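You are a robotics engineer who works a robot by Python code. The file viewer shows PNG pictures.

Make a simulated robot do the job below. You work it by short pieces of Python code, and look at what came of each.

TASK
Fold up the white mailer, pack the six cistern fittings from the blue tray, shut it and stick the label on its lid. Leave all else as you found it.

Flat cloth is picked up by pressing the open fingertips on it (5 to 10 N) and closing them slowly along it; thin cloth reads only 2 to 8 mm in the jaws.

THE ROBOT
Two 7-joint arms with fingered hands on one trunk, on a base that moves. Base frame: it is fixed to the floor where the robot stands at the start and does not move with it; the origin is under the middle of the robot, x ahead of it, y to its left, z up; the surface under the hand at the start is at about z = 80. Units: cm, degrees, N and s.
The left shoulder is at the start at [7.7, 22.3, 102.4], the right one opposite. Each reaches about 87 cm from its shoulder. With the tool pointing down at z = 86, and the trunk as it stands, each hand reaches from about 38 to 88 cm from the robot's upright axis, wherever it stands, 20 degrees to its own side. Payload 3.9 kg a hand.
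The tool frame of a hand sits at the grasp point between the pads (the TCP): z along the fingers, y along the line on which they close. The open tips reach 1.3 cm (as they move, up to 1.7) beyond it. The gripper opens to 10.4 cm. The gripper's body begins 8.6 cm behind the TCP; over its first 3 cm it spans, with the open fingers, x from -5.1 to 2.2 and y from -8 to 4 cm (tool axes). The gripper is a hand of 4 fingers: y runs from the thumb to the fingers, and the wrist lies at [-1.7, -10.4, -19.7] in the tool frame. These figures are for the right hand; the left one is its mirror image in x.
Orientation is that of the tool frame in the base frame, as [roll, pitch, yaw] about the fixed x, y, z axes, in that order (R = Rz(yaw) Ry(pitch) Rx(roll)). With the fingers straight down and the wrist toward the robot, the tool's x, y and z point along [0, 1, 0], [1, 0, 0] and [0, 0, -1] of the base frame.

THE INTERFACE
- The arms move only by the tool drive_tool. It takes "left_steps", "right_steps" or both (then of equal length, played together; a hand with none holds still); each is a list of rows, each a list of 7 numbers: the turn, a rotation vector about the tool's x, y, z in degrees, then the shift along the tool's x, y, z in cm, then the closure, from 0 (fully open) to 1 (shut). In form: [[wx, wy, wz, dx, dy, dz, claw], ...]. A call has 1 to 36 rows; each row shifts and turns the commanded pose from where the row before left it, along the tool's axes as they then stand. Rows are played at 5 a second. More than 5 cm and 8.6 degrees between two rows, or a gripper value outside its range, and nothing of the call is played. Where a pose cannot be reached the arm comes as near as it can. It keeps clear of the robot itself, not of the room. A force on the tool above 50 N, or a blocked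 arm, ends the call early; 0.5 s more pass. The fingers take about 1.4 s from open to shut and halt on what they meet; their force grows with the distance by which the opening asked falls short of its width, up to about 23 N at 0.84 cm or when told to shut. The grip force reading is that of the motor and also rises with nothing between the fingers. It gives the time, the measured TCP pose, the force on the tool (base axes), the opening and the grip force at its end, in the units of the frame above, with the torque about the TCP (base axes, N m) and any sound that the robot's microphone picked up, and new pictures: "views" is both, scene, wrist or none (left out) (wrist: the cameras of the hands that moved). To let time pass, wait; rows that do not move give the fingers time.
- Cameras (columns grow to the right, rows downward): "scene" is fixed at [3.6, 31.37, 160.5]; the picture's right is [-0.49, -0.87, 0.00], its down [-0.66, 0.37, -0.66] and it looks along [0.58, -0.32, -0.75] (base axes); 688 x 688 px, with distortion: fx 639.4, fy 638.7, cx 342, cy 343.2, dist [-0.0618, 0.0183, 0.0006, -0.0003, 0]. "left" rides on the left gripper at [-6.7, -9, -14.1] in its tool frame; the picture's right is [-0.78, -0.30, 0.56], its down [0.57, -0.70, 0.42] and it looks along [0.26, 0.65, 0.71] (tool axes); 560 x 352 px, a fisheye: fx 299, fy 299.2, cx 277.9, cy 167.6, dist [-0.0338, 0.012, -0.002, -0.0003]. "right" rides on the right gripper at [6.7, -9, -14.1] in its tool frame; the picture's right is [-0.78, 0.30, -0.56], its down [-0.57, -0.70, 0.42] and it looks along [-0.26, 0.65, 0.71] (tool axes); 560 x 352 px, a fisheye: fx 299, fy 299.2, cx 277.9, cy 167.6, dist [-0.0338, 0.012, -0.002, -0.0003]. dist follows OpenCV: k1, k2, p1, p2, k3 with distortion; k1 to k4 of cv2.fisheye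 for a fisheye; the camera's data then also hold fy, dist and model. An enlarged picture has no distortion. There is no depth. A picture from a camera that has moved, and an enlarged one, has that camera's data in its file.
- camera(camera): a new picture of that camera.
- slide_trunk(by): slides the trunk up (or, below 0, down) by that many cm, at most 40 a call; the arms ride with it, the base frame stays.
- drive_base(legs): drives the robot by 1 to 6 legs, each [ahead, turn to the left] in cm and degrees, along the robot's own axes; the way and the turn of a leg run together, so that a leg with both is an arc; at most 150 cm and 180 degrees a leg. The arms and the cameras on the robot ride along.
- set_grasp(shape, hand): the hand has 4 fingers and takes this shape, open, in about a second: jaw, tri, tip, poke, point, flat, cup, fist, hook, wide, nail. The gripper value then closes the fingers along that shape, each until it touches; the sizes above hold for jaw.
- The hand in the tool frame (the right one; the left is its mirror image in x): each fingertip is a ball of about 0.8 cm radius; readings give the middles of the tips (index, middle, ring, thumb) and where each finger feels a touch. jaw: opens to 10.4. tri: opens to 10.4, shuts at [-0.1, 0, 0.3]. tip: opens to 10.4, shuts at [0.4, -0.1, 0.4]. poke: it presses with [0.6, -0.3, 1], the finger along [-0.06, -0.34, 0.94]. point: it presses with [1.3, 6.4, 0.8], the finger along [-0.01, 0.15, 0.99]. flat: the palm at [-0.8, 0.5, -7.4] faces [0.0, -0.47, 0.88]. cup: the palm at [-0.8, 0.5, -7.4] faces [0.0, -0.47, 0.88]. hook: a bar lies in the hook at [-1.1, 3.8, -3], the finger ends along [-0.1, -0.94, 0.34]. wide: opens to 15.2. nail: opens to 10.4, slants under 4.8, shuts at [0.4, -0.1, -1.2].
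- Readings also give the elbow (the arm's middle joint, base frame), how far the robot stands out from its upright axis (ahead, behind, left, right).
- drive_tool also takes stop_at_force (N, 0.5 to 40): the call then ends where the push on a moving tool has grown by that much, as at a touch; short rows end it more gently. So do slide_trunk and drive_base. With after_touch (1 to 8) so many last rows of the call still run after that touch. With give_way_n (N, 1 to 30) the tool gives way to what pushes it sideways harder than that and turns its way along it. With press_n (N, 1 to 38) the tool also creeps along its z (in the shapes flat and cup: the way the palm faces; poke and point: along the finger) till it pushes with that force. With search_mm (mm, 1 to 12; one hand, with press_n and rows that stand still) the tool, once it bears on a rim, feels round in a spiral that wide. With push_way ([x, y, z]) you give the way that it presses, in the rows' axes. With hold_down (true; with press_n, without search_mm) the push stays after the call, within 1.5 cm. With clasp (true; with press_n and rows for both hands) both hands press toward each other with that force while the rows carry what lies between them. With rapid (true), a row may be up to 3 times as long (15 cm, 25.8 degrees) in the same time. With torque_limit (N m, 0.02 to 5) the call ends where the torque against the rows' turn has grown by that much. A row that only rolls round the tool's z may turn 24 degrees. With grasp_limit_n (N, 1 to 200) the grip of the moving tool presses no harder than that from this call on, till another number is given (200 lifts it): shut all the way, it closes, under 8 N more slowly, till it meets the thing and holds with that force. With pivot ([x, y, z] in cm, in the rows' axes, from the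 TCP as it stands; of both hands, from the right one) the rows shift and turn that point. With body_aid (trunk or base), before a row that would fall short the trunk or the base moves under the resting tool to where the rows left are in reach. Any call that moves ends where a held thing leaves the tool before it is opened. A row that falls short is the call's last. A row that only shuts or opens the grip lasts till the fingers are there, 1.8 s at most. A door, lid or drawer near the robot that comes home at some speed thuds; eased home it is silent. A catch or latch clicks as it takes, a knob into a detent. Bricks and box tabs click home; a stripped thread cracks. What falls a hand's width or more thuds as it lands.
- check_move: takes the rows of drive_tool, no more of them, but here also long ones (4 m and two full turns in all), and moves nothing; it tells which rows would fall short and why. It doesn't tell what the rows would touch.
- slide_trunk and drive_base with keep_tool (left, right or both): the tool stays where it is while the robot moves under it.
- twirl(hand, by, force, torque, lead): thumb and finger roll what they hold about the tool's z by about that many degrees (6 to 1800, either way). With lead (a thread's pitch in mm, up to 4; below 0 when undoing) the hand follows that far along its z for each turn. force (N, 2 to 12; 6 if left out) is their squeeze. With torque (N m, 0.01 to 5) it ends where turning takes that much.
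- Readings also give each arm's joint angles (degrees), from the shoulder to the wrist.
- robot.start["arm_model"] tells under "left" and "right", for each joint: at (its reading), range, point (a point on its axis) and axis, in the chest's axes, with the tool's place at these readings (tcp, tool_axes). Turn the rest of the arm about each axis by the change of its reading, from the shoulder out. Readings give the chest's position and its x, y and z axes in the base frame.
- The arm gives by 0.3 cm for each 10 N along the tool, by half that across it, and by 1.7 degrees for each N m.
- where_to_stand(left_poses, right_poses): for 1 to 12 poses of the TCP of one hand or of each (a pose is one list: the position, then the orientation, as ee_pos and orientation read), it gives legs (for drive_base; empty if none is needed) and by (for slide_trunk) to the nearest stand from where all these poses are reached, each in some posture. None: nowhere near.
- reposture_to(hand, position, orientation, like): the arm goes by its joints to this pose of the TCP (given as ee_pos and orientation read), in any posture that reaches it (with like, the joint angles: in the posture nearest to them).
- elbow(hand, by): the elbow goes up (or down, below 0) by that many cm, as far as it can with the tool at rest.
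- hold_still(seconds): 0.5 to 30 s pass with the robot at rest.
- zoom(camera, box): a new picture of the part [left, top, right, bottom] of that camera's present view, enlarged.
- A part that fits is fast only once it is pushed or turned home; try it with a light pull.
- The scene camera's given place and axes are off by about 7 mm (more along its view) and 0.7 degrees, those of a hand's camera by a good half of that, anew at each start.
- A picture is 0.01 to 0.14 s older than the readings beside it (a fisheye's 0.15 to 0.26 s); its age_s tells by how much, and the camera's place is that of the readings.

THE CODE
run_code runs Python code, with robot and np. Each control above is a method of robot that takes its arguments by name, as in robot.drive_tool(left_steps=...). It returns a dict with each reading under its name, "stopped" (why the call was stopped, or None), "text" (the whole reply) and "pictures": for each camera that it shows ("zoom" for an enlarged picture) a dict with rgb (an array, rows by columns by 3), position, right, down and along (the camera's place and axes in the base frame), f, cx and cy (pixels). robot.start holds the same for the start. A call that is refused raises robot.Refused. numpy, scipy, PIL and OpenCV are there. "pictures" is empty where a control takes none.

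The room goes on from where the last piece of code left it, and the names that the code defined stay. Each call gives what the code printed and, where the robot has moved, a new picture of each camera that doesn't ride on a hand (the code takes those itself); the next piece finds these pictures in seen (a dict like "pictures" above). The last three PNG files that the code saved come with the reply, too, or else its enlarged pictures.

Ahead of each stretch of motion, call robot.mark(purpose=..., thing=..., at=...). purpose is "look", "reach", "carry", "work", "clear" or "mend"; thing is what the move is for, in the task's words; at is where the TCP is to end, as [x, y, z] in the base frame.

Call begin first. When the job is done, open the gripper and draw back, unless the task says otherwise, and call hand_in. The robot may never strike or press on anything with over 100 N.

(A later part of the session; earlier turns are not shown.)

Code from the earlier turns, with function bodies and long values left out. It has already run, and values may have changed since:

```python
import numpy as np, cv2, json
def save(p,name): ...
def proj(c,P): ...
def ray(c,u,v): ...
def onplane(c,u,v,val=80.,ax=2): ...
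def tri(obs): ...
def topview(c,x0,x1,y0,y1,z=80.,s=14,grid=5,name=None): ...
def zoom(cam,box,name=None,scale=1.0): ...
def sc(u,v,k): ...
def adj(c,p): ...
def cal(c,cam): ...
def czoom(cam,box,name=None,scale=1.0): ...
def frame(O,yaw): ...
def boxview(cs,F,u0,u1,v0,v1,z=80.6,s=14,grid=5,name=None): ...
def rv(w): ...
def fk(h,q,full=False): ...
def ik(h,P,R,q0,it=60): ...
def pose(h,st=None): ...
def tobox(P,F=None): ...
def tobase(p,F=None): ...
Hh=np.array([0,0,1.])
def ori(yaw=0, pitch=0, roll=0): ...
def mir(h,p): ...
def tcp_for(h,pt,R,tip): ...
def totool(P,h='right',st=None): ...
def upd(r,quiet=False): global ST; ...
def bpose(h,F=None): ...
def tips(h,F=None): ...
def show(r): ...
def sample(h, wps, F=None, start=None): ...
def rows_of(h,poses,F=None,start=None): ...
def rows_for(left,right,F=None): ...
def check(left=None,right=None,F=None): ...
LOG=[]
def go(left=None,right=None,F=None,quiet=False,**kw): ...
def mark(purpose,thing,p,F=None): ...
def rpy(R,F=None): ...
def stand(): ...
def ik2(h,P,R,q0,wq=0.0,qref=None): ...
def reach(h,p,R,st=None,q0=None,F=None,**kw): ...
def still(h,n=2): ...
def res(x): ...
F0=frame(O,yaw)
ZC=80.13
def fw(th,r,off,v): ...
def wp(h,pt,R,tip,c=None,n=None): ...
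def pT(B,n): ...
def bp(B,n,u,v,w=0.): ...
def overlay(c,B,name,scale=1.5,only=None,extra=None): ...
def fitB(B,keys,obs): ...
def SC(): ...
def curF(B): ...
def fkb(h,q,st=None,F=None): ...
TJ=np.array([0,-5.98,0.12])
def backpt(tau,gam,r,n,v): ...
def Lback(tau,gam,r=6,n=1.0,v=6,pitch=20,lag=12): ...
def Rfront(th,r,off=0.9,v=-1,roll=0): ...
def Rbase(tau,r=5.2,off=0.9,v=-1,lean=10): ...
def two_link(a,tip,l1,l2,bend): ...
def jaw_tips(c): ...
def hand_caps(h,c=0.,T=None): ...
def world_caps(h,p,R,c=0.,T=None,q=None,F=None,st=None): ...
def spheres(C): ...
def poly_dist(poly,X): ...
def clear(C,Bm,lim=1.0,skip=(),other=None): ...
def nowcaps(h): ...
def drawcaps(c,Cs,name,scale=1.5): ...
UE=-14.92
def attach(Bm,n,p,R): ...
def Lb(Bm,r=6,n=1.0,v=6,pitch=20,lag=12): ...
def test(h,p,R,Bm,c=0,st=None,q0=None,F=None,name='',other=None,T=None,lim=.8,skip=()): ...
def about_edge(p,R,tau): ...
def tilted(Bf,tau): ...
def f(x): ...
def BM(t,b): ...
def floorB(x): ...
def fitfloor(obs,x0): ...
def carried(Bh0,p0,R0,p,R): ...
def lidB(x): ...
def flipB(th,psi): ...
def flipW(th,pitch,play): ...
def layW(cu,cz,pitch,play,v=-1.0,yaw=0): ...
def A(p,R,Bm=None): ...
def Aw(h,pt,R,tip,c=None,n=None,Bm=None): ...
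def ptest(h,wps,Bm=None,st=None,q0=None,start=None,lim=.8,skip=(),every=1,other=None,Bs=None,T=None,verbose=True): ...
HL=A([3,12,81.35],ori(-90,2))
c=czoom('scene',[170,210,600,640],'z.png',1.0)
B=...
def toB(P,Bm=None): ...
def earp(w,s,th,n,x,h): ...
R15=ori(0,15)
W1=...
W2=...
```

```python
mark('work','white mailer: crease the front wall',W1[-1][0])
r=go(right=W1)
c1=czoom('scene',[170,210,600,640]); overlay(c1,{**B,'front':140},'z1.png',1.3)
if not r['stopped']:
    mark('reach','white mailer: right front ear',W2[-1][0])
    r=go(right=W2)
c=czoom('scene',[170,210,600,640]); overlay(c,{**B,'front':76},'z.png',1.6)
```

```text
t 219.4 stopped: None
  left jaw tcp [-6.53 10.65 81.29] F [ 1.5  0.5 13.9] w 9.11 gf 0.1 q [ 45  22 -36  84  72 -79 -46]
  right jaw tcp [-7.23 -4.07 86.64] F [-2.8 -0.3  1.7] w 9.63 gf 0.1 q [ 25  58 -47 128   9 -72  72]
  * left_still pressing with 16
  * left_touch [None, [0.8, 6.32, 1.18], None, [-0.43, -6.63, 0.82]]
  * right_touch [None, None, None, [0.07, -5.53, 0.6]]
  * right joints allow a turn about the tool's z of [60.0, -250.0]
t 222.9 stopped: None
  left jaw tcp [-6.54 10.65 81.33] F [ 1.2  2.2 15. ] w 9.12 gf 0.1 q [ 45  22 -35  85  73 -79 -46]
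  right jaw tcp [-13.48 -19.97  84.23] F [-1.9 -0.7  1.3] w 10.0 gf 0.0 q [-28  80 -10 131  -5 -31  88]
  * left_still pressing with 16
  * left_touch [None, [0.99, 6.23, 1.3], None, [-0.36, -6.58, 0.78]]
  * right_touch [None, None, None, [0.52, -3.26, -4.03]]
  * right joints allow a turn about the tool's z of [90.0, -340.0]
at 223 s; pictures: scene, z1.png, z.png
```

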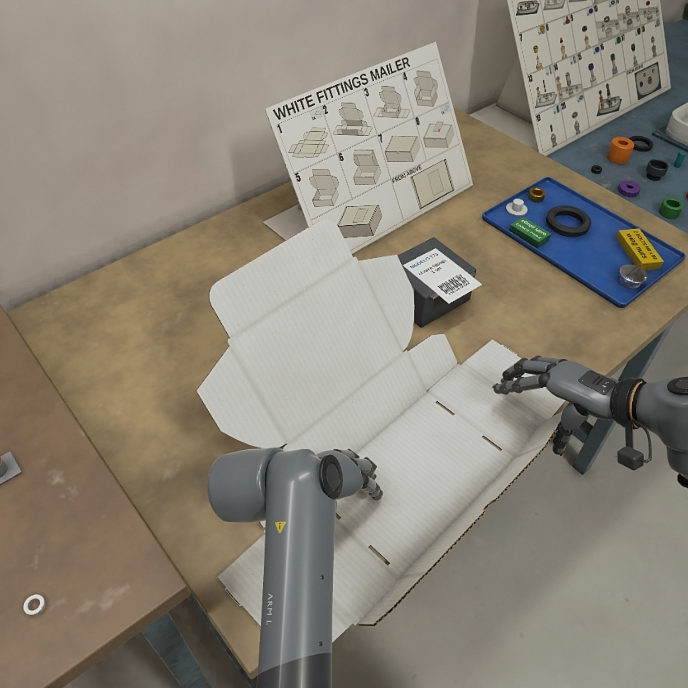

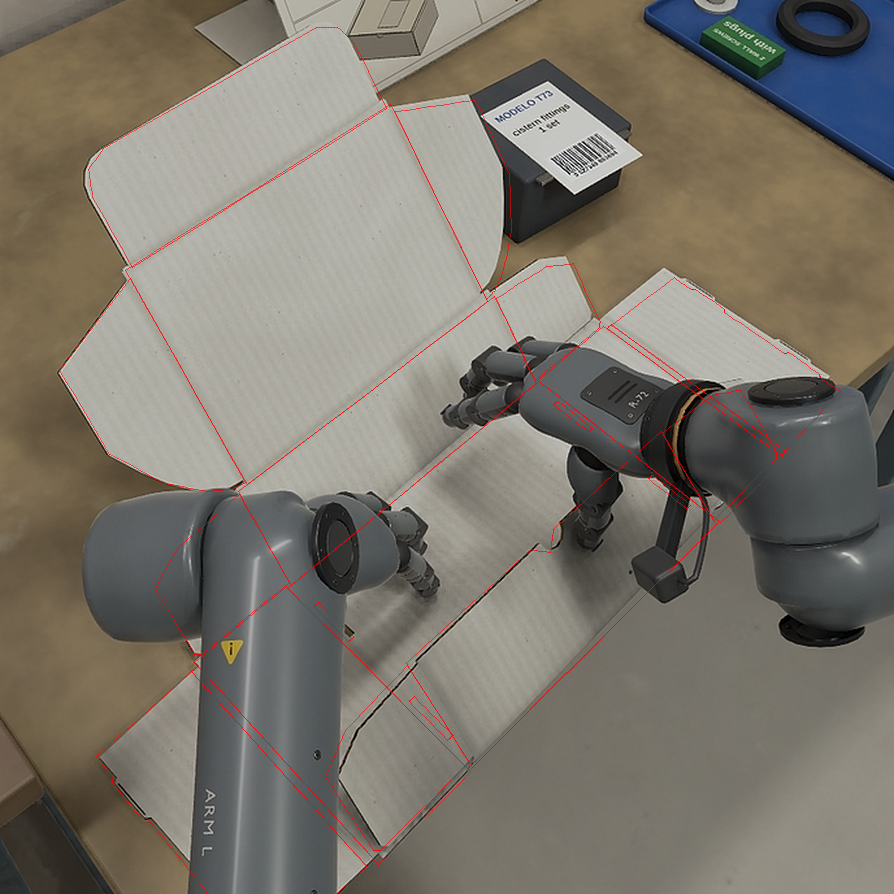

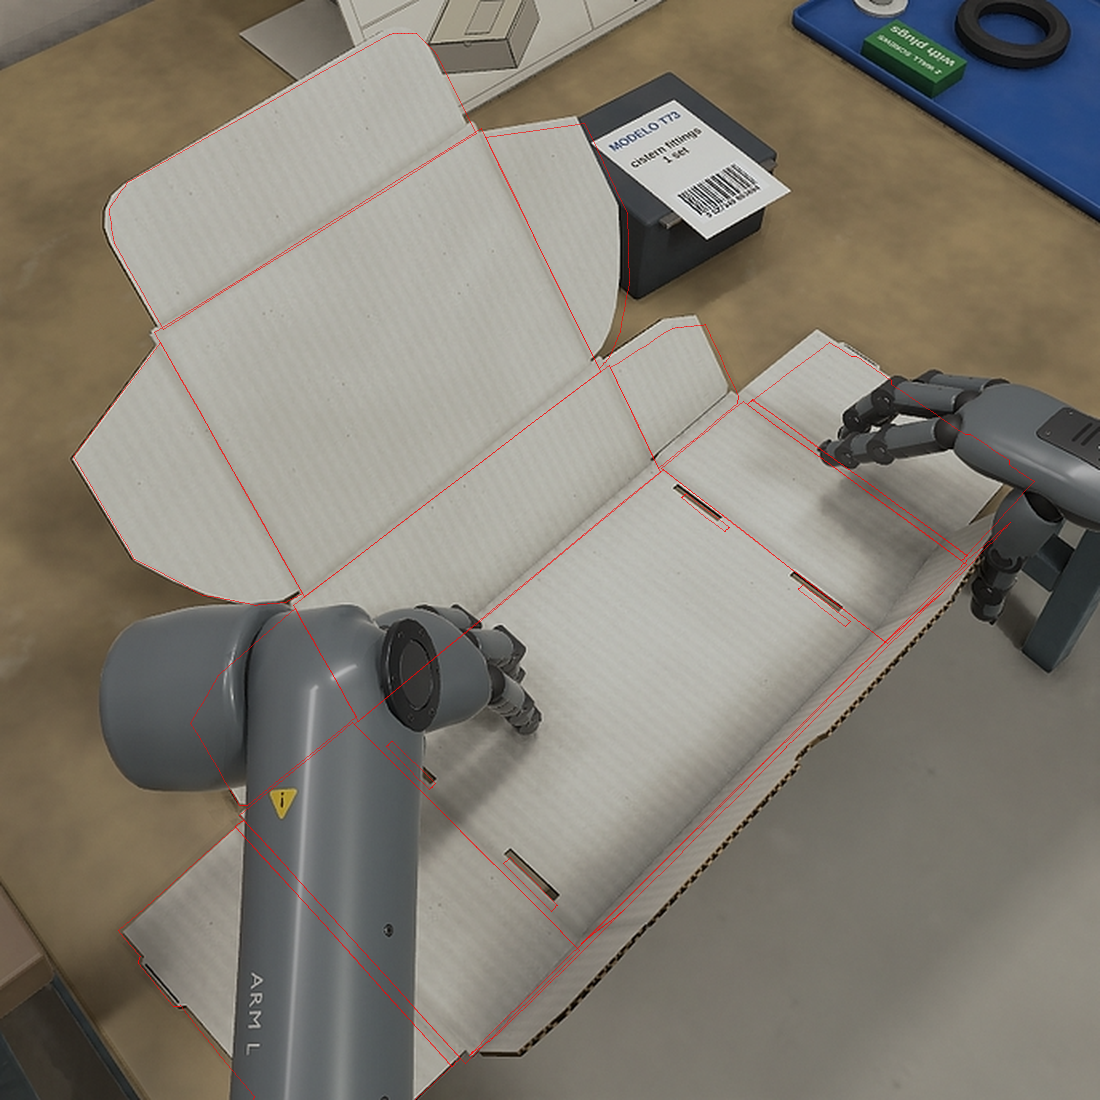

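```python
B=fitB(B,['u','v','yaw','back','front'],[(c,1.6,'inR',7.88,-28.93,818,329),(c,1.6,'inL',7.88,28.93,121,934),(c,1.6,'dustL',29.6,18.6,72,459),(c,1.6,'dustR',29.6,-18.6,578,117),(c,1.6,'efL',-14.5,20.45,522,1054),(c,1.6,'ebR',14.4,-20.45,695,317)])
overlay(c,B,'z.png',1.6)
B1=fitB(B,['u','v','yaw','front'],[(c1,1.3,'inR',7.88,-28.93,669,268),(c1,1.3,'inL',7.88,28.93,99,758),(c1,1.3,'dustL',29.6,18.6,58,373),(c1,1.3,'efL',-14.5,20.45,340,779),(c1,1.3,'front',-16.28,12.5,417,660)])
cr=czoom('right',[0,0,560,352]); overlay(cr,B,'r.png',1.5)
print(toB(tips('right')))
```

```text
{'u': -8.35, 'v': -1.84, 'yaw': 4.86, 'back': 51.22, 'front': 63.36} res [1.7 1.1 0.7 0.7 0.6 0.3]
{'u': -8.48, 'v': -1.81, 'yaw': 4.63, 'front': 131.08} res [2.8 0.5 1.9 2.  1.7]
[[ -0.95783555 -16.79221303  86.15141496]
 [ -0.89340221 -19.12070175  85.81961891]
 [ -1.02103137 -21.52327376  85.84716066]
 [-12.3075849  -17.26105402  82.04916219]]
at 225 s; pictures: z.png, r.png
```

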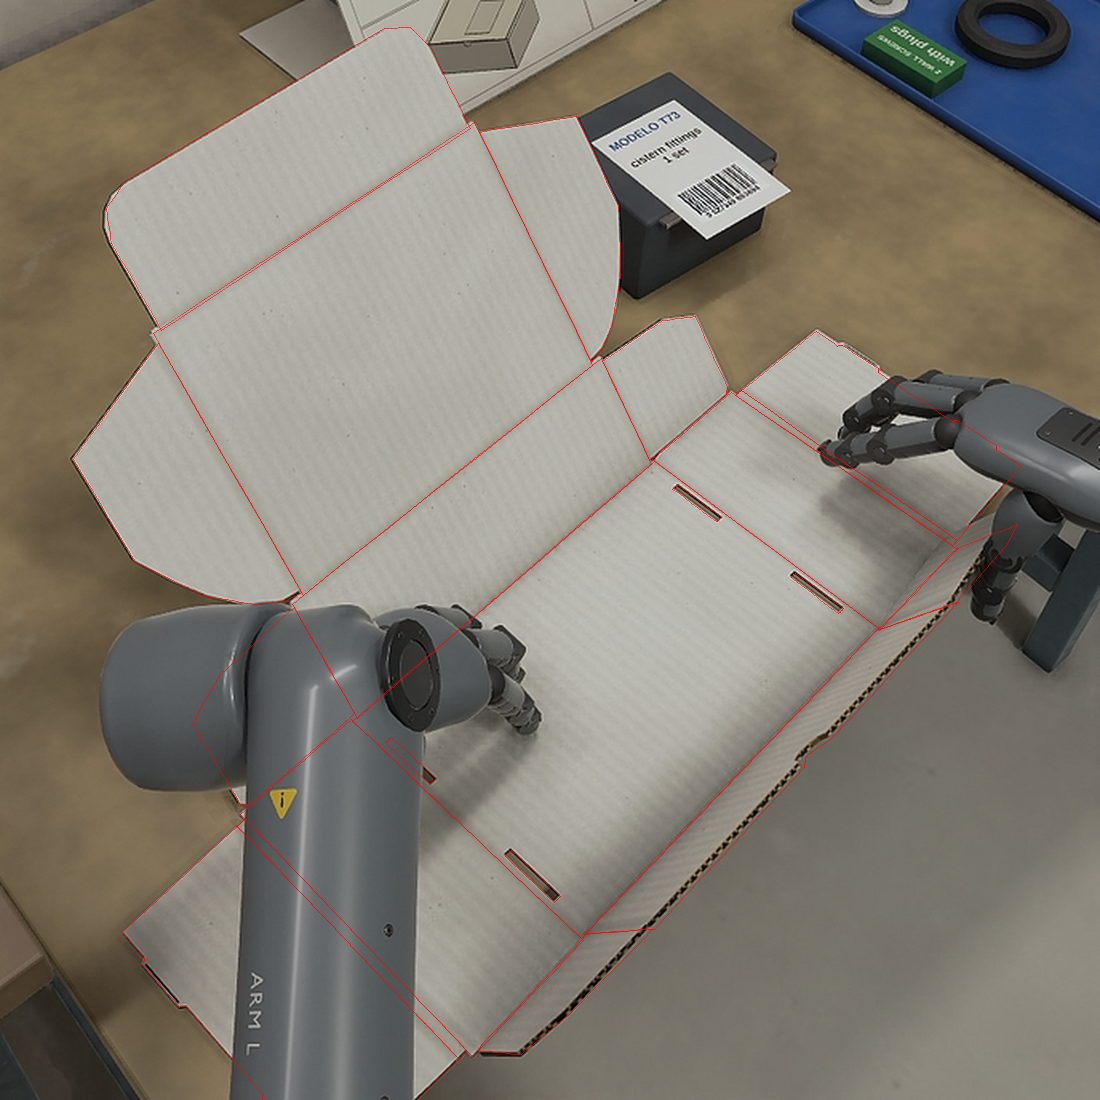

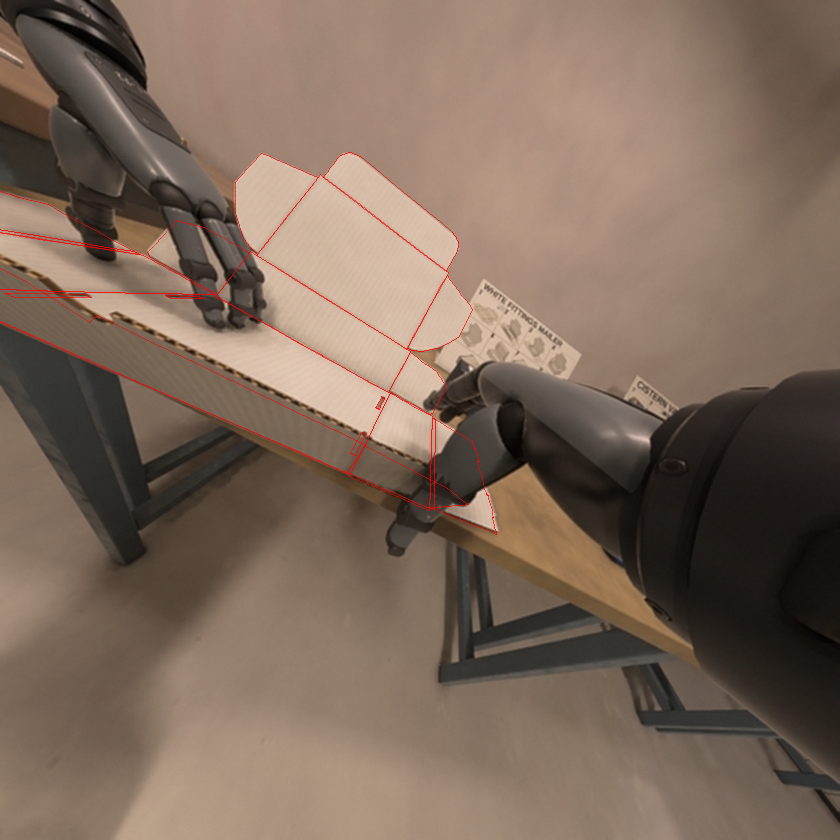

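```python
r=upd(robot.hold_still(seconds=1.5))
print(r['text'])
cz=czoom('scene',[500,370,620,490]); overlay(cz,B,'z.png',1.3)
cr=czoom('right',[200,130,400,330]); overlay(cr,B,'r.png',1.3)
for i,l in enumerate(LOG): print(i,l['time_s'],l['stopped'],np.round(tobox(l['right_ee_pos'],F0),1),l['right_force'],l['right_shape'],'|',np.round(tobox(l['left_ee_pos'],F0),1),l['left_force'],l['left_shape'])
```

```text
t 228.7 stopped: None
  left jaw tcp [-6.54 10.67 81.32] F [ 1.4  1.5 15.2] w 9.11 gf 0.1 q [ 45  22 -36  84  73 -79 -46]
  right jaw tcp [-13.31 -19.98  84.14] F [-0.4 -0.8  1.2] w 10.02 gf 0.0 q [-28  80 -11 131  -5 -31  88]
  * left_mean force [0.6, 2.15, 15.63]
  * left_still pressing with 16
  * left_touch [None, [0.94, 6.29, 1.23], None, [-0.35, -6.64, 0.75]]
  * right_mean force [-0.67, -0.73, 1.21]
  * right_touch [None, None, None, [0.51, -3.16, -4.01]]
time_s: 228.7
left_ee_pos: [38.61, 12.2, 81.32]
left_orientation: [178.1, -0.4, 12.9]
left_force: [1.1, 1.7, 15.2]
left_mean force: [0.6, 2.15, 15.63]
left_still pressing with: 16
left_torque: [0.16, 0.0, -0.08]
left_grip_width: 9.11
left_finger_force: 0.1
left_shape: jaw
left_fingertips: [[-1.24, 5.81, 0.35], [0.99, 6.05, 0.36], [3.54, 6.08, -0.06], [0.02, -5.9, 0.13]]
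left_touch: [-, [0.94, 6.29, 1.23], -, [-0.35, -6.64, 0.75]]
left_joint angles: [45.1, 21.9, -35.5, 84.5, 72.7, -79.0, -45.9]
left_elbow: [4.3, 33.74, 95.55]
right_ee_pos: [37.58, -19.17, 84.14]
right_orientation: [159.5, -7.6, 104.2]
right_force: [-0.2, -0.9, 1.2]
right_mean force: [-0.67, -0.73, 1.21]
right_torque: [0.04, -0.01, 0.04]
right_grip_width: 10.02
right_finger_force: 0.0
right_shape: jaw
right_fingertips: [[1.21, 5.93, 0.32], [-1.14, 6.03, 0.38], [-3.52, 6.08, 0.03], [0.0, -6.55, -0.25]]
right_touch: [-, -, -, [0.51, -3.16, -4.01]]
right_joint angles: [-27.9, 80.1, -10.6, 130.9, -5.3, -31.3, 88.5]
right_elbow: [-1.97, -49.63, 107.32]
trunk travel left (down, up): [-58.1, 35.9]
robot x, y, heading: [-17.53, -1.86, 15.5]
stands out: [64.7, 23.8, 36.1, 58.0]
chest position: [-17.78, -1.85, 112.8]
chest axes: [[0.9639, 0.2664, 0.0018], [-0.2664, 0.9639, -0.0001], [-0.0017, -0.0004, 1.0]]
0 10.8 None [-17.5  -7.3  83.8] [0.2, 0.7, -0.2] nail | [ 0.9  4.4 83.4] [1.4, 0.8, 0.9] jaw
1 12.8 stopped in row 7 (left hand): the force on the tool changed by as much as was asked; the commanded pose now lies on the row's line, as far along as the tool got [-17.5  -7.3  83.8] [-0.3, 0.1, -0.2] nail | [ 1.2  4.2 81.3] [0.5, -0.2, 1.2] jaw
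2 25.9 None [-4.3 -8.1 85.6] [-4.1, -1.4, -1.9] nail | [ 1.1  4.3 81.3] [-0.5, 1.2, 7.4] jaw
3 34.2 None [-2.4 -8.1 85.5] [-3.8, 1.0, 1.6] nail | [ 1.   4.4 81.4] [-1.5, 0.9, 16.8] jaw
4 37.3 None [ -8.1 -18.2  84.7] [0.6, -0.3, 0.6] nail | [ 1.   4.4 81.4] [-3.2, 0.4, 14.9] jaw
5 41.3 None [ -6.5 -19.8  95.1] [0.3, -0.2, 0.4] nail | [ 1.   4.3 81.4] [-2.3, 0.8, 18.3] jaw
6 52.0 None [ 1.1 -6.9 88.1] [-2.5, -0.7, 3.1] jaw | [ 1.   4.4 81.4] [-0.3, 0.7, 15.6] jaw
7 55.8 None [ 2.8 -6.8 85.9] [-2.0, -2.5, 12.0] jaw | [ 4.3 12.4 93.8] [0.2, 0.8, 0.1] jaw
8 58.7 None [-4.2 -7.2 87.6] [-0.9, 0.0, -0.2] jaw | [ 4.5 12.6 93.7] [0.8, 0.1, 0.0] jaw
9 77.6 None [-6.5 -1.3 87. ] [-0.4, 0.5, -0.3] jaw | [ 9.2 30.4 92.8] [0.3, 0.7, 0.1] jaw
10 80.6 None [-11.1  -1.8  82.8] [0.7, -2.4, 1.8] jaw | [ 9.2 30.4 92.8] [-0.1, 0.0, 0.2] jaw
11 86.7 None [-4.9 -1.3 81.9] [0.2, 0.0, 0.2] jaw | [ 9.2 30.4 92.8] [-0.1, -0.4, -1.2] jaw
12 96.4 None [-2.5 -1.4 81.6] [-1.9, 0.7, 1.1] jaw | [-1.6 28.3 92.5] [-0.5, 0.0, 0.0] jaw
13 100.7 None [-15.2  -2.4  81.4] [1.1, -0.1, 4.5] jaw | [-1.6 28.4 92.5] [-0.1, 0.3, -0.6] jaw
14 106.3 None [-16.4  -2.4  80.2] [-5.1, 0.0, 5.2] jaw | [-1.6 28.3 92.6] [0.7, -0.2, 0.5] jaw
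15 112.8 None [-16.4  -2.4  80.2] [-5.9, -2.1, 5.1] jaw | [-2.5 10.5 93.1] [-0.2, 0.2, -0.1] jaw
16 116.6 None [-15.4  -2.4  81.6] [-4.7, -1.0, 8.9] jaw | [ 0.7 10.9 84.6] [4.2, 0.8, -0.5] jaw
17 118.3 None [-15.3  -2.2  81.3] [-4.5, -2.3, 18.7] jaw | [ 0.5 10.8 84.6] [4.2, 1.8, -2.3] jaw
18 120.8 None [-15.3  -2.2  81.3] [-2.4, 0.6, 16.4] jaw | [-1.8 10.7 85. ] [3.9, -0.6, 1.8] jaw
19 125.4 None [-17.1 -31.1  89.9] [0.2, 0.2, 0.1] jaw | [-4.1 11.3 83. ] [0.2, 0.1, 0.3] jaw
20 142.8 None [-28.9 -42.   88.1] [0.5, 0.2, 0.4] jaw | [-24.1  49.9  88.2] [-0.2, -0.2, 0.4] jaw
21 153.3 None [-11.3 -44.7  14. ] [0.3, -0.9, 0.0] jaw | [-24.1  50.   34. ] [0.4, 0.6, 0.1] jaw
22 156.2 None [-11.3 -44.7  14. ] [0.0, -0.1, 0.0] jaw | [-24.1  50.   34. ] [-0.6, 0.1, 0.4] jaw
23 159.8 None [-13.  -37.9  44. ] [0.5, -0.2, -0.6] jaw | [-24.1  50.   34. ] [0.2, -0.6, 0.0] jaw
24 175.5 None [-35.4  17.3 127.6] [-0.1, 0.6, -1.3] jaw | [-62.8  65.5  98.1] [0.1, -0.6, -0.5] jaw
25 182.6 None [-17.3   0.3  97.3] [0.3, -0.4, -0.7] jaw | [  6.2  39.9 100. ] [0.1, 0.1, -0.7] jaw
26 185.6 None [-17.3   0.3  97.3] [0.0, -0.1, -0.7] jaw | [19.2 14.5 82. ] [-0.1, 0.2, -0.4] jaw
27 191.0 None [ 3.5  1.  96.6] [-1.0, 0.5, 1.9] jaw | [19.2 14.5 81.4] [-0.3, 1.1, 11.6] jaw
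28 194.4 stopped in row 7 (right hand): the force on the tool changed by as much as was asked; the commanded pose now lies on the row's line, as far along as the tool got [ 8.3  1.3 92.8] [0.0, 0.8, 4.6] jaw | [19.2 14.5 81.4] [-1.4, 0.3, 12.2] jaw
29 197.3 None [-12.1   0.4  99.5] [-0.2, -0.7, 0.3] jaw | [19.4 14.3 81.4] [-1.2, 1.4, 12.8] jaw
30 201.6 None [-18.2  -0.8  83.5] [0.0, 0.1, 0.0] jaw | [ 7.9 32.7 98.9] [-0.3, 0.7, 0.1] jaw
31 204.8 None [-18.2  -0.8  83.5] [0.8, -0.1, 0.4] jaw | [-6.3 11.3 82.4] [0.5, -0.2, 0.1] jaw
32 219.4 None [-7.2 -4.1 86.6] [-2.7, -0.8, 1.7] jaw | [-6.5 10.7 81.3] [1.4, 0.8, 13.9] jaw
33 222.9 None [-13.5 -20.   84.2] [-1.7, -1.0, 1.3] jaw | [-6.5 10.6 81.3] [0.8, 2.4, 15.0] jaw
at 230 s; pictures: scene, z.png, r.png
```

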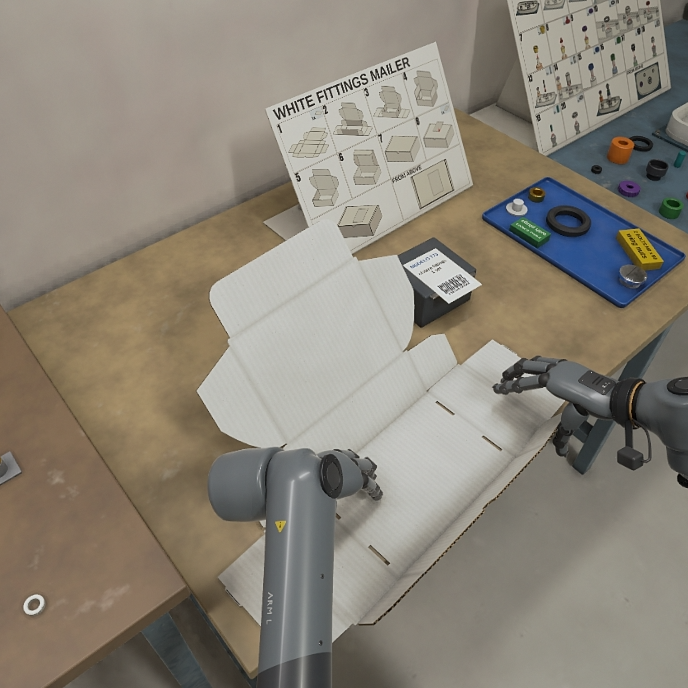

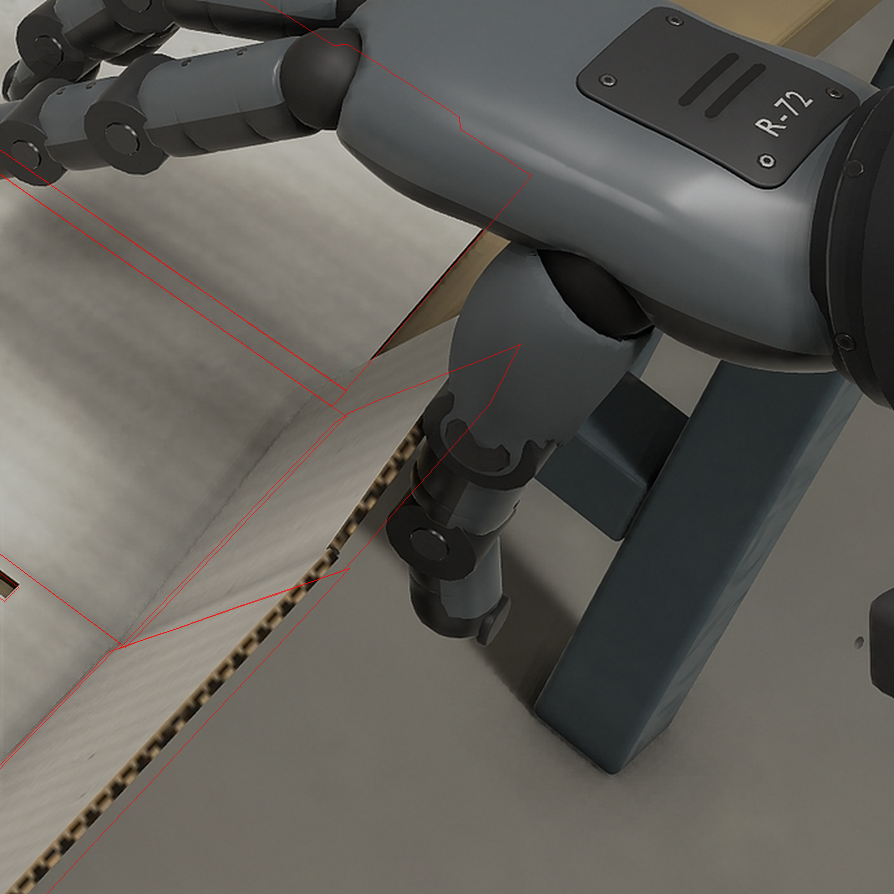

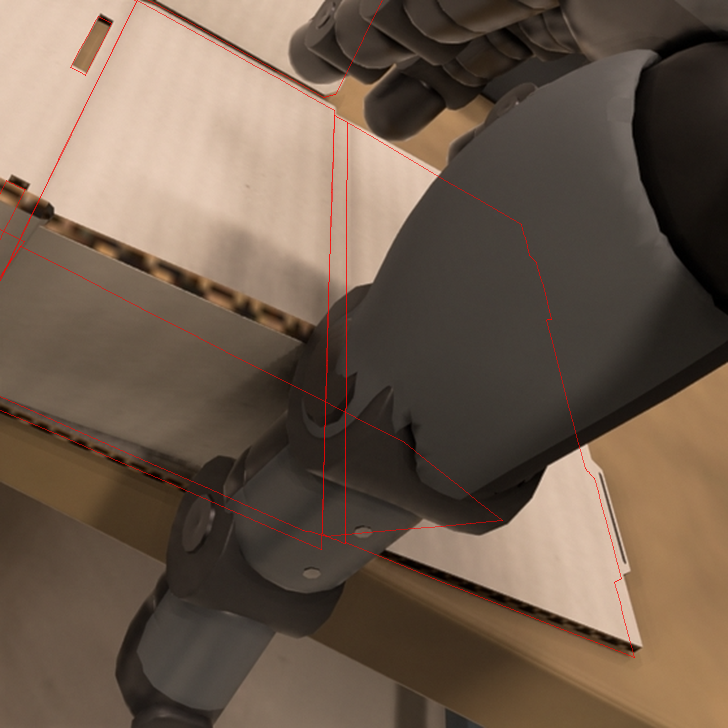

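```python
B['front']=66.
def ear_path(h,w,s,th,tip,Rf,pts,hh=2.6,c=0):
    return [Aw(h,earp(w,s,th,n,x,hh),Rf(i),tip,c,k) for i,(n,x,k) in enumerate(pts)]
pts=[(0.8,-5.2,3),(3.5,-3.8,2),(4.6,-1,2),(4.7,2,2),(4.7,4.8,3)]
Rs=[ori(0,20,8),ori(0,18,9),ori(0,16,10),ori(0,14,10),ori(0,14,10)]
W=ear_path('right','f',-1,67,TJ,lambda i:Rs[i],pts)
q,P=ptest('right',W,lim=1.5,other=nowcaps('left'),skip=('efR',))
check(right=W)
```

```text
0 [-12.5 -20.   84.3] [-23  87 -15 129  -9 -30  98] dq10  | 
1 [-11.2 -20.   84.6] [-18  90 -20 127  -9 -28 102] dq6  | 
2 [ -9.9 -20.   85. ] [-12  91 -24 125  -6 -27 101] dq6  | 
3 [ -8.6 -19.5  85.4] [ -4  92 -30 125  -1 -28  98] dq8  | 
4 [ -7.5 -18.4  85.8] [  3  91 -35 125   6 -30  94] dq8  | 
5 [ -6.9 -17.1  86. ] [  8  89 -38 125  10 -32  90] dq5  | 
6 [ -6.7 -15.6  86.1] [ 12  87 -41 126  13 -35  88] dq4  | 
7 [ -6.7 -14.   86. ] [ 15  84 -42 126  16 -39  85] dq4  | 
8 [ -6.8 -12.5  85.9] [ 17  82 -43 127  17 -42  83] dq3  | 
9 [ -6.9 -11.3  85.9] [ 17  79 -42 127  17 -45  81] dq3  | 
10 [ -7.  -10.3  85.9] [ 17  76 -42 128  17 -48  80] dq3  | 
11 [-7.  -9.7 85.9] [ 16  73 -40 128  17 -49  78] dq2  | 
right 12 rows; max step 1.6 max turn 1.3
every row is in reach
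right fingertips at the last pose, as now bent (base frame): [[47.3, -5.4, 87.1], [48.0, -7.5, 86.6], [48.5, -9.9, 86.6], [35.7, -9.4, 84.5]]
at 232 s; pictures: scene
```

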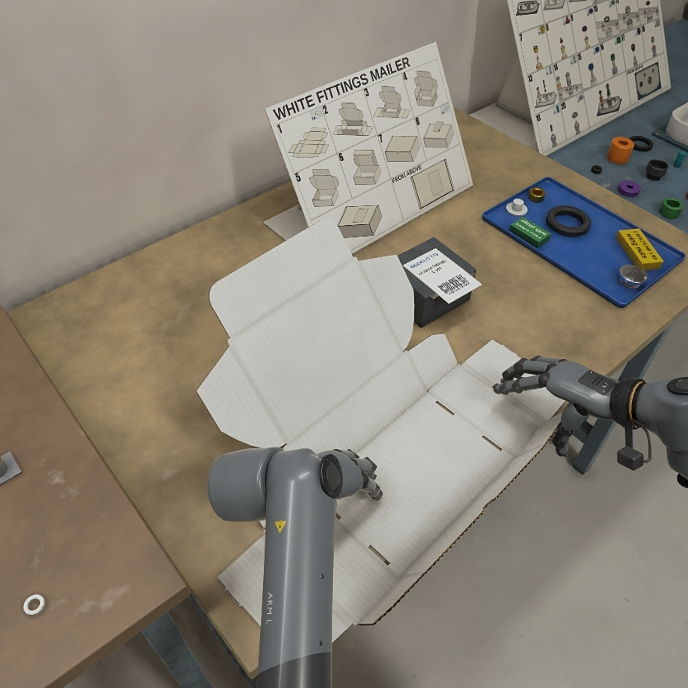

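```python
mark('work','white mailer: fold the right front ear in',W[-1][0])
r=go(right=W)
c=czoom('scene',[330,300,600,570]); overlay(c,{**B,'efR':140},'z.png',1.4)
cr=czoom('right',[60,0,460,352]); overlay(cr,{**B,'efR':140},'r.png',1.3)
print(toB(tips('right')))
```

```text
t 235.5 stopped: None
  left jaw tcp [-6.54 10.67 81.3 ] F [ 0.7  0.6 16. ] w 9.11 gf 0.1 q [ 45  22 -36  84  72 -79 -46]
  right jaw tcp [-7.03 -9.6  85.74] F [ 1.4 -0.3  0.5] w 9.98 gf 0.0 q [ 15  73 -40 128  16 -49  78]
  * left_still pressing with 16
  * left_touch [None, [0.93, 6.34, 1.22], None, [-0.41, -6.48, 0.78]]
  * right_touch [None, None, None, [0.47, -7.46, 0.08]]
  * right joints allow a turn about the tool's z of [110.0, -40.0]
[[  6.49695144  -6.8560195   87.05887594]
 [  6.60701224  -9.16370628  86.61326587]
 [  6.56930781 -11.5684765   86.54214243]
 [ -5.75072016  -7.60691703  84.41878247]]
at 237 s; pictures: scene, z.png, r.png
```

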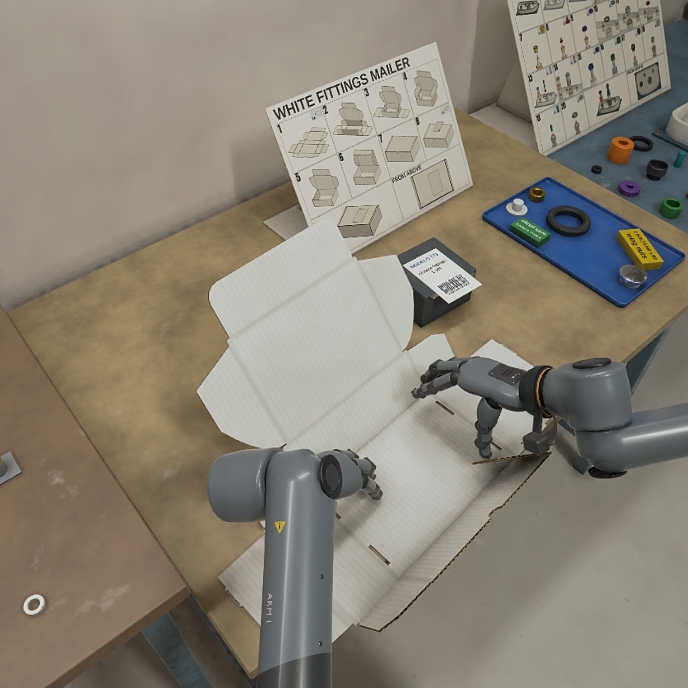

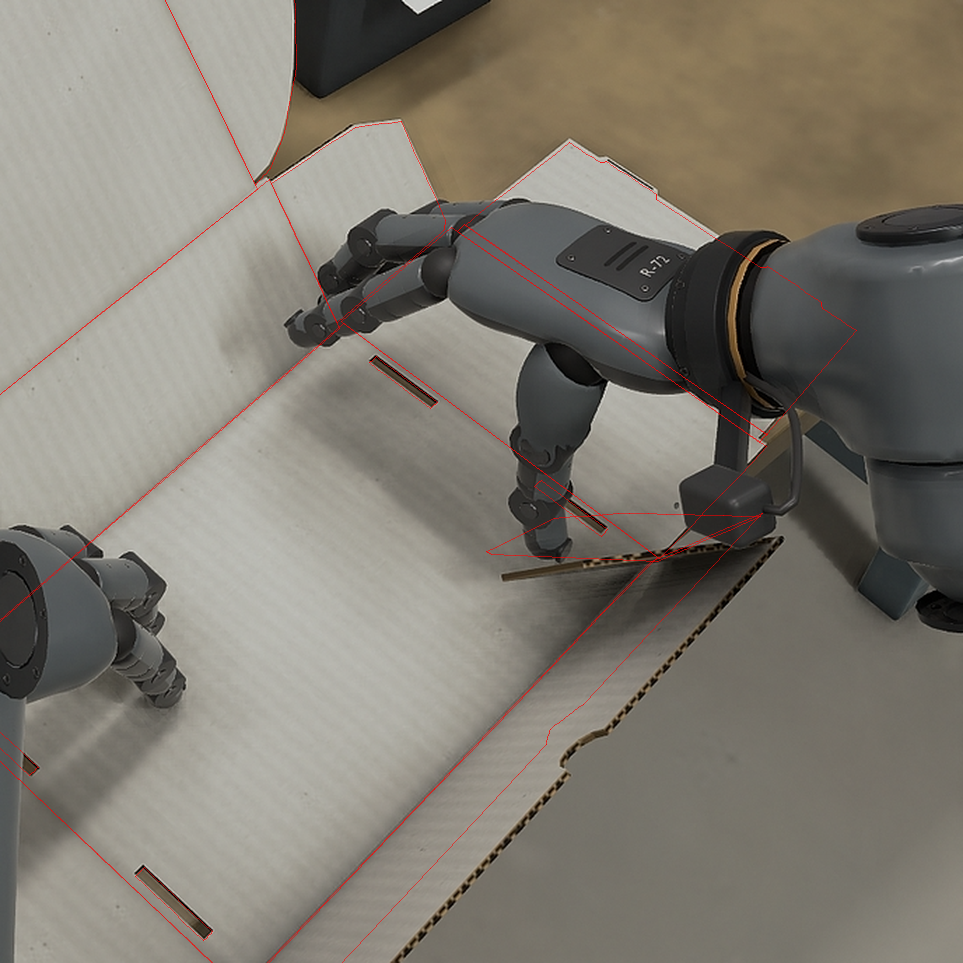

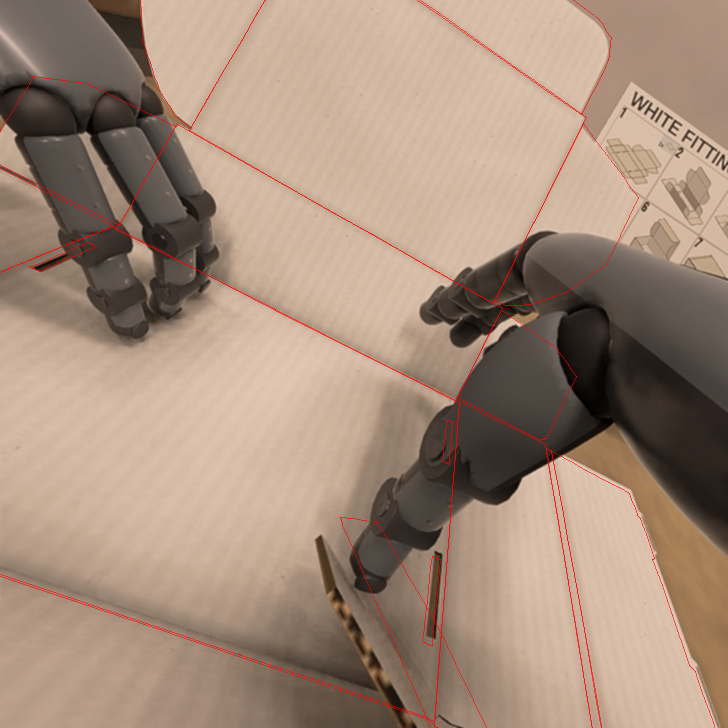

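```python
B['efR']=135.
B=fitB(B,['front','efR'],[(c,1.4,'front',-16.28,-12.5,783,538),(c,1.4,'efR',-8.9,-20.45,503,578),(c,1.4,'front',-16.28,1.1,563,771),(cr,1.3,'efR',-8.9,-20.45,319,537)])
pl,Rl=bpose('left')
def turnB(Bm,piv,dyaw,du=0,dv=0):
    Q=rv(Hh*np.radians(dyaw)); p=Q@(np.array([Bm['u'],Bm['v'],0])-[piv[0],piv[1],0])+[piv[0]+du,piv[1]+dv,0]
    return {**Bm,'u':p[0],'v':p[1],'yaw':Bm['yaw']+dyaw}
B2=turnB({**B,'efR':76},pl,-7,0.3,0); print({k:round(float(B2[k]),2) for k in('u','v','yaw')})
for s in('L','R'):
    k=1 if s=='L' else -1
    print(s,[round(UE-bp(B2,'in'+s,-8.0,k*v)[0],2) for v in(15,20,25,28)])
def itip(c_): return jaw_tips(c_)[0]
def ttip(c_): return jaw_tips(c_)[3]
Wret=[Aw('right',earp('f',-1,60,5.3,0.5,2.8),ori(0,14,10),TJ,0,2),Aw('right',earp('f',-1,60,5.6,-4.2,3.6),ori(0,12,10),TJ,0,3),
      Aw('right',[9.5,-17.5,90.0],ori(0,2,12),itip(.5),.5,4,B2)]
q,P=ptest('right',Wret,Bm={**B,'efR':76},lim=1.5,other=nowcaps('left'))
Wb=[Aw('right',[13.6,-17.4,88.3],ori(0,0,12),itip(.5),.5,2,B2),Aw('right',[14.7,-17.3,84.9],ori(0,0,12),itip(.5),.5,3,B2),
    Aw('right',[10.6,-16.3,84.9],ori(-6,0,13),itip(.5),.5,3,B2),Aw('right',earp('b',-1,52,4.2,-0.9,3.0),ori(-16,0,13),itip(.5),.5,3,B2),
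    Aw('right',earp('b',-1,50,4.7,2.2,2.4),ori(-25,0,11),itip(.5),.5,2,B2),Aw('right',earp('b',-1,48,4.7,4.8,2.2),ori(-30,0,10),itip(.5),.5,3,B2)]
ang=[0,0,0,0,0,5,20,35,55,72,90,105,120,130,137,140]
q,P=ptest('right',Wb,Bs=lambda i:{**B2,'ebR':ang[min(i,15)]},q0=q,start=Wret[-1][:2],lim=1.5,other=nowcaps('left'))
```

```text
{'front': 57.49, 'efR': 147.29} res [1.  3.2 3.1 1.1]
{'u': -9.56, 'v': -1.52, 'yaw': -2.14}
L [np.float64(2.08), np.float64(1.89), np.float64(1.71), np.float64(1.59)]
R [np.float64(3.2), np.float64(3.38), np.float64(3.57), np.float64(3.68)]
0 [ -6.9 -11.9  86.3] [ 12  77 -36 128  19 -46  77] dq4  | 
1 [ -6.8 -14.   86.7] [  9  81 -33 128  21 -42  77] dq4  | th1/efR:0.5 th2/efR:0.5 thT/efR:0.8
2 [ -6.7 -15.9  87. ] [  8  85 -32 127  24 -39  77] dq4  | th2/efR:-1.0 thT/efR:-0.9 th1/efR:0.2
3 [ -6.6 -17.6  87.1] [  7  88 -31 126  27 -35  77] dq4  | th2/efR:0.6 thT/efR:0.7 th1/efR:1.4
4 [ -6.5 -18.7  87.4] [  7  91 -31 125  30 -33  75] dq4  | 
5 [ -6.1 -19.3  87.9] [ 10  92 -31 125  37 -34  72] dq7  | 
6 [ -5.3 -19.7  88.8] [ 13  91 -30 124  46 -39  66] dq9  | 
7 [ -4.6 -20.   89.6] [ 16  88 -29 122  53 -45  62] dq7  | 
8 [ -4.2 -20.2  90. ] [ 18  87 -28 120  57 -48  60] dq4  | 
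0 [ -1.8 -20.3  89.3] [ 24  81 -31 114  58 -51  55] dq6  | 
1 [ -0.1 -20.3  88.4] [ 28  77 -34 109  59 -52  52] dq5  | idxT/dustR:1.2 idx2/dustR:1.3
2 [  0.5 -20.3  87.2] [ 28  76 -36 107  57 -51  52] dq2  | idx2/dustR:0.5 idxT/dustR:0.6 idxT/ebR:0.9 idx1/dustR:1.0 midT/ebR:1.1
3 [  0.9 -20.3  85.7] [ 28  74 -37 106  56 -50  52] dq2  | idx1/dustR:0.1 idx2/dustR:0.1 idxT/dustR:0.7 idxT/ebR:0.7 midT/ebR:1.1
4 [  1.  -20.2  85. ] [ 29  74 -38 105  55 -49  52] dq1  | idx1/dustR:-0.1 idx2/dustR:0.0 idxT/ebR:1.0 idxT/dustR:1.1 midT/ebR:1.4 ring2/label:1.5
5 [  0.3 -20.   85. ] [ 27  75 -38 107  54 -49  55] dq3  | idx1/dustR:0.4 idx2/dustR:0.5 idxT/ebR:0.6 idx2/ebR:1.0 midT/ebR:1.1 idxT/dustR:1.2 mid2/ebR:1.5
6 [ -1.4 -19.4  85. ] [ 24  76 -36 112  50 -50  61] dq6  | idxT/ebR:0.0 idx2/ebR:0.0 mid2/ebR:0.8 midT/ebR:1.0
7 [ -3.1 -18.7  85. ] [ 20  77 -34 116  46 -52  67] dq6  | idx2/ebR:-0.5 idxT/ebR:-0.4 mid2/ebR:0.8 midT/ebR:1.0 idx1/ebR:1.3
8 [ -4.5 -17.8  85.1] [ 17  76 -33 120  41 -55  73] dq6  | idx2/ebR:-0.2 idxT/ebR:0.0 idx1/ebR:0.7 thT/ebR:1.2
9 [ -5.9 -16.5  85.2] [ 15  74 -31 123  37 -60  78] dq5  | idxT/ebR:-0.0 idx2/ebR:-0.0 idx1/ebR:0.6 thT/ebR:1.3
10 [ -6.6 -15.1  85.2] [ 15  70 -31 125  32 -67  83] dq6  | idxT/ebR:0.0 idx2/ebR:0.4 idx1/ebR:1.1
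11 [ -6.9 -13.2  85.2] [ 18  66 -35 126  27 -75  88] dq8  | idxT/ebR:-0.4 idx2/ebR:0.3 idx1/ebR:1.3 midT/ebR:1.5
12 [ -7.1 -11.4  85.2] [ 23  63 -40 125  25 -81  94] dq6  | idxT/ebR:-0.5 idx2/ebR:0.4 midT/ebR:1.3
13 [ -7.  -10.1  85.1] [ 28  63 -45 125  25 -84  99] dq5  | idxT/ebR:-0.5 idx2/ebR:0.5 midT/ebR:1.2
14 [-6.9 -9.1 85.1] [ 33  64 -51 125  26 -85 104] dq5  | idxT/ebR:-0.4 idx2/ebR:0.6 midT/ebR:1.1
15 [-6.9 -8.5 85.1] [ 38  65 -55 125  28 -85 107] dq5  | idxT/ebR:-0.5 idx2/ebR:0.6 midT/ebR:1.0
at 237 s; pictures: none, as the robot has not moved
```

```python
Wret[-1]=Aw('right',[9.5,-17.7,90.0],ori(0,4,12),itip(.25),.25,4,B2)
mark('reach','white mailer: right back ear',Wret[-1][0])
r=go(right=Wret)
pl,Rl=bpose('left')
Wl=[(pl+[0.3,0,0],rv(Hh*np.radians(-7.5))@Rl,0,6)]
a,n=rows_for(Wl,None); print(np.round(a['left'],2))
mark('work','white mailer: turn the blank square to the table',Wl[0][0])
r=go(left=Wl,press_n=16,hold_down=True)
c=czoom('scene',[170,210,600,640]); overlay(c,B2,'z.png',1.6)
```

```text
t 239.2 stopped: None
  left jaw tcp [-6.54 10.68 81.33] F [ 1.   1.1 15.8] w 9.2 gf 0.1 q [ 45  22 -36  84  73 -79 -46]
  right jaw tcp [ -5.39 -20.63  89.72] F [0.1 0.1 0.7] w 8.22 gf 5.2 q [ 19  94 -35 123  53 -40  68]
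  * left_still pressing with 16
  * left_touch [None, [0.89, 6.28, 1.21], None, [-0.4, -6.43, 0.84]]
  * right joints allow a turn about the tool's z of [120.0, -20.0]
[[-0.01 -0.03  0.85  0.03  0.    0.    0.  ]
 [-0.01 -0.04  1.37  0.05  0.    0.    0.  ]
 [-0.01 -0.05  1.62  0.06  0.    0.    0.  ]
 [-0.01 -0.05  1.6   0.06 -0.    0.    0.  ]
 [-0.01 -0.04  1.31  0.05 -0.    0.    0.  ]
 [-0.01 -0.02  0.75  0.03 -0.    0.    0.  ]]
t 241.0 stopped: None
  left jaw tcp [-6.39 10.66 81.46] F [-3.4  1.  16.8] w 9.04 gf 0.0 q [ 48  21 -36  79  77 -82 -53]
  right jaw tcp [ -5.44 -20.61  89.77] F [ 0.7 -0.1 -0.3] w 8.14 gf 0.0 q [ 19  94 -35 123  53 -40  68]
  * left_still pressing with 16
  * left_touch [None, [0.99, 6.28, 1.13], None, [-0.45, -6.48, 0.78]]
  * left joints allow a turn about the tool's z of [50.0, -160.0]
at 241 s; pictures: scene, z.png
```

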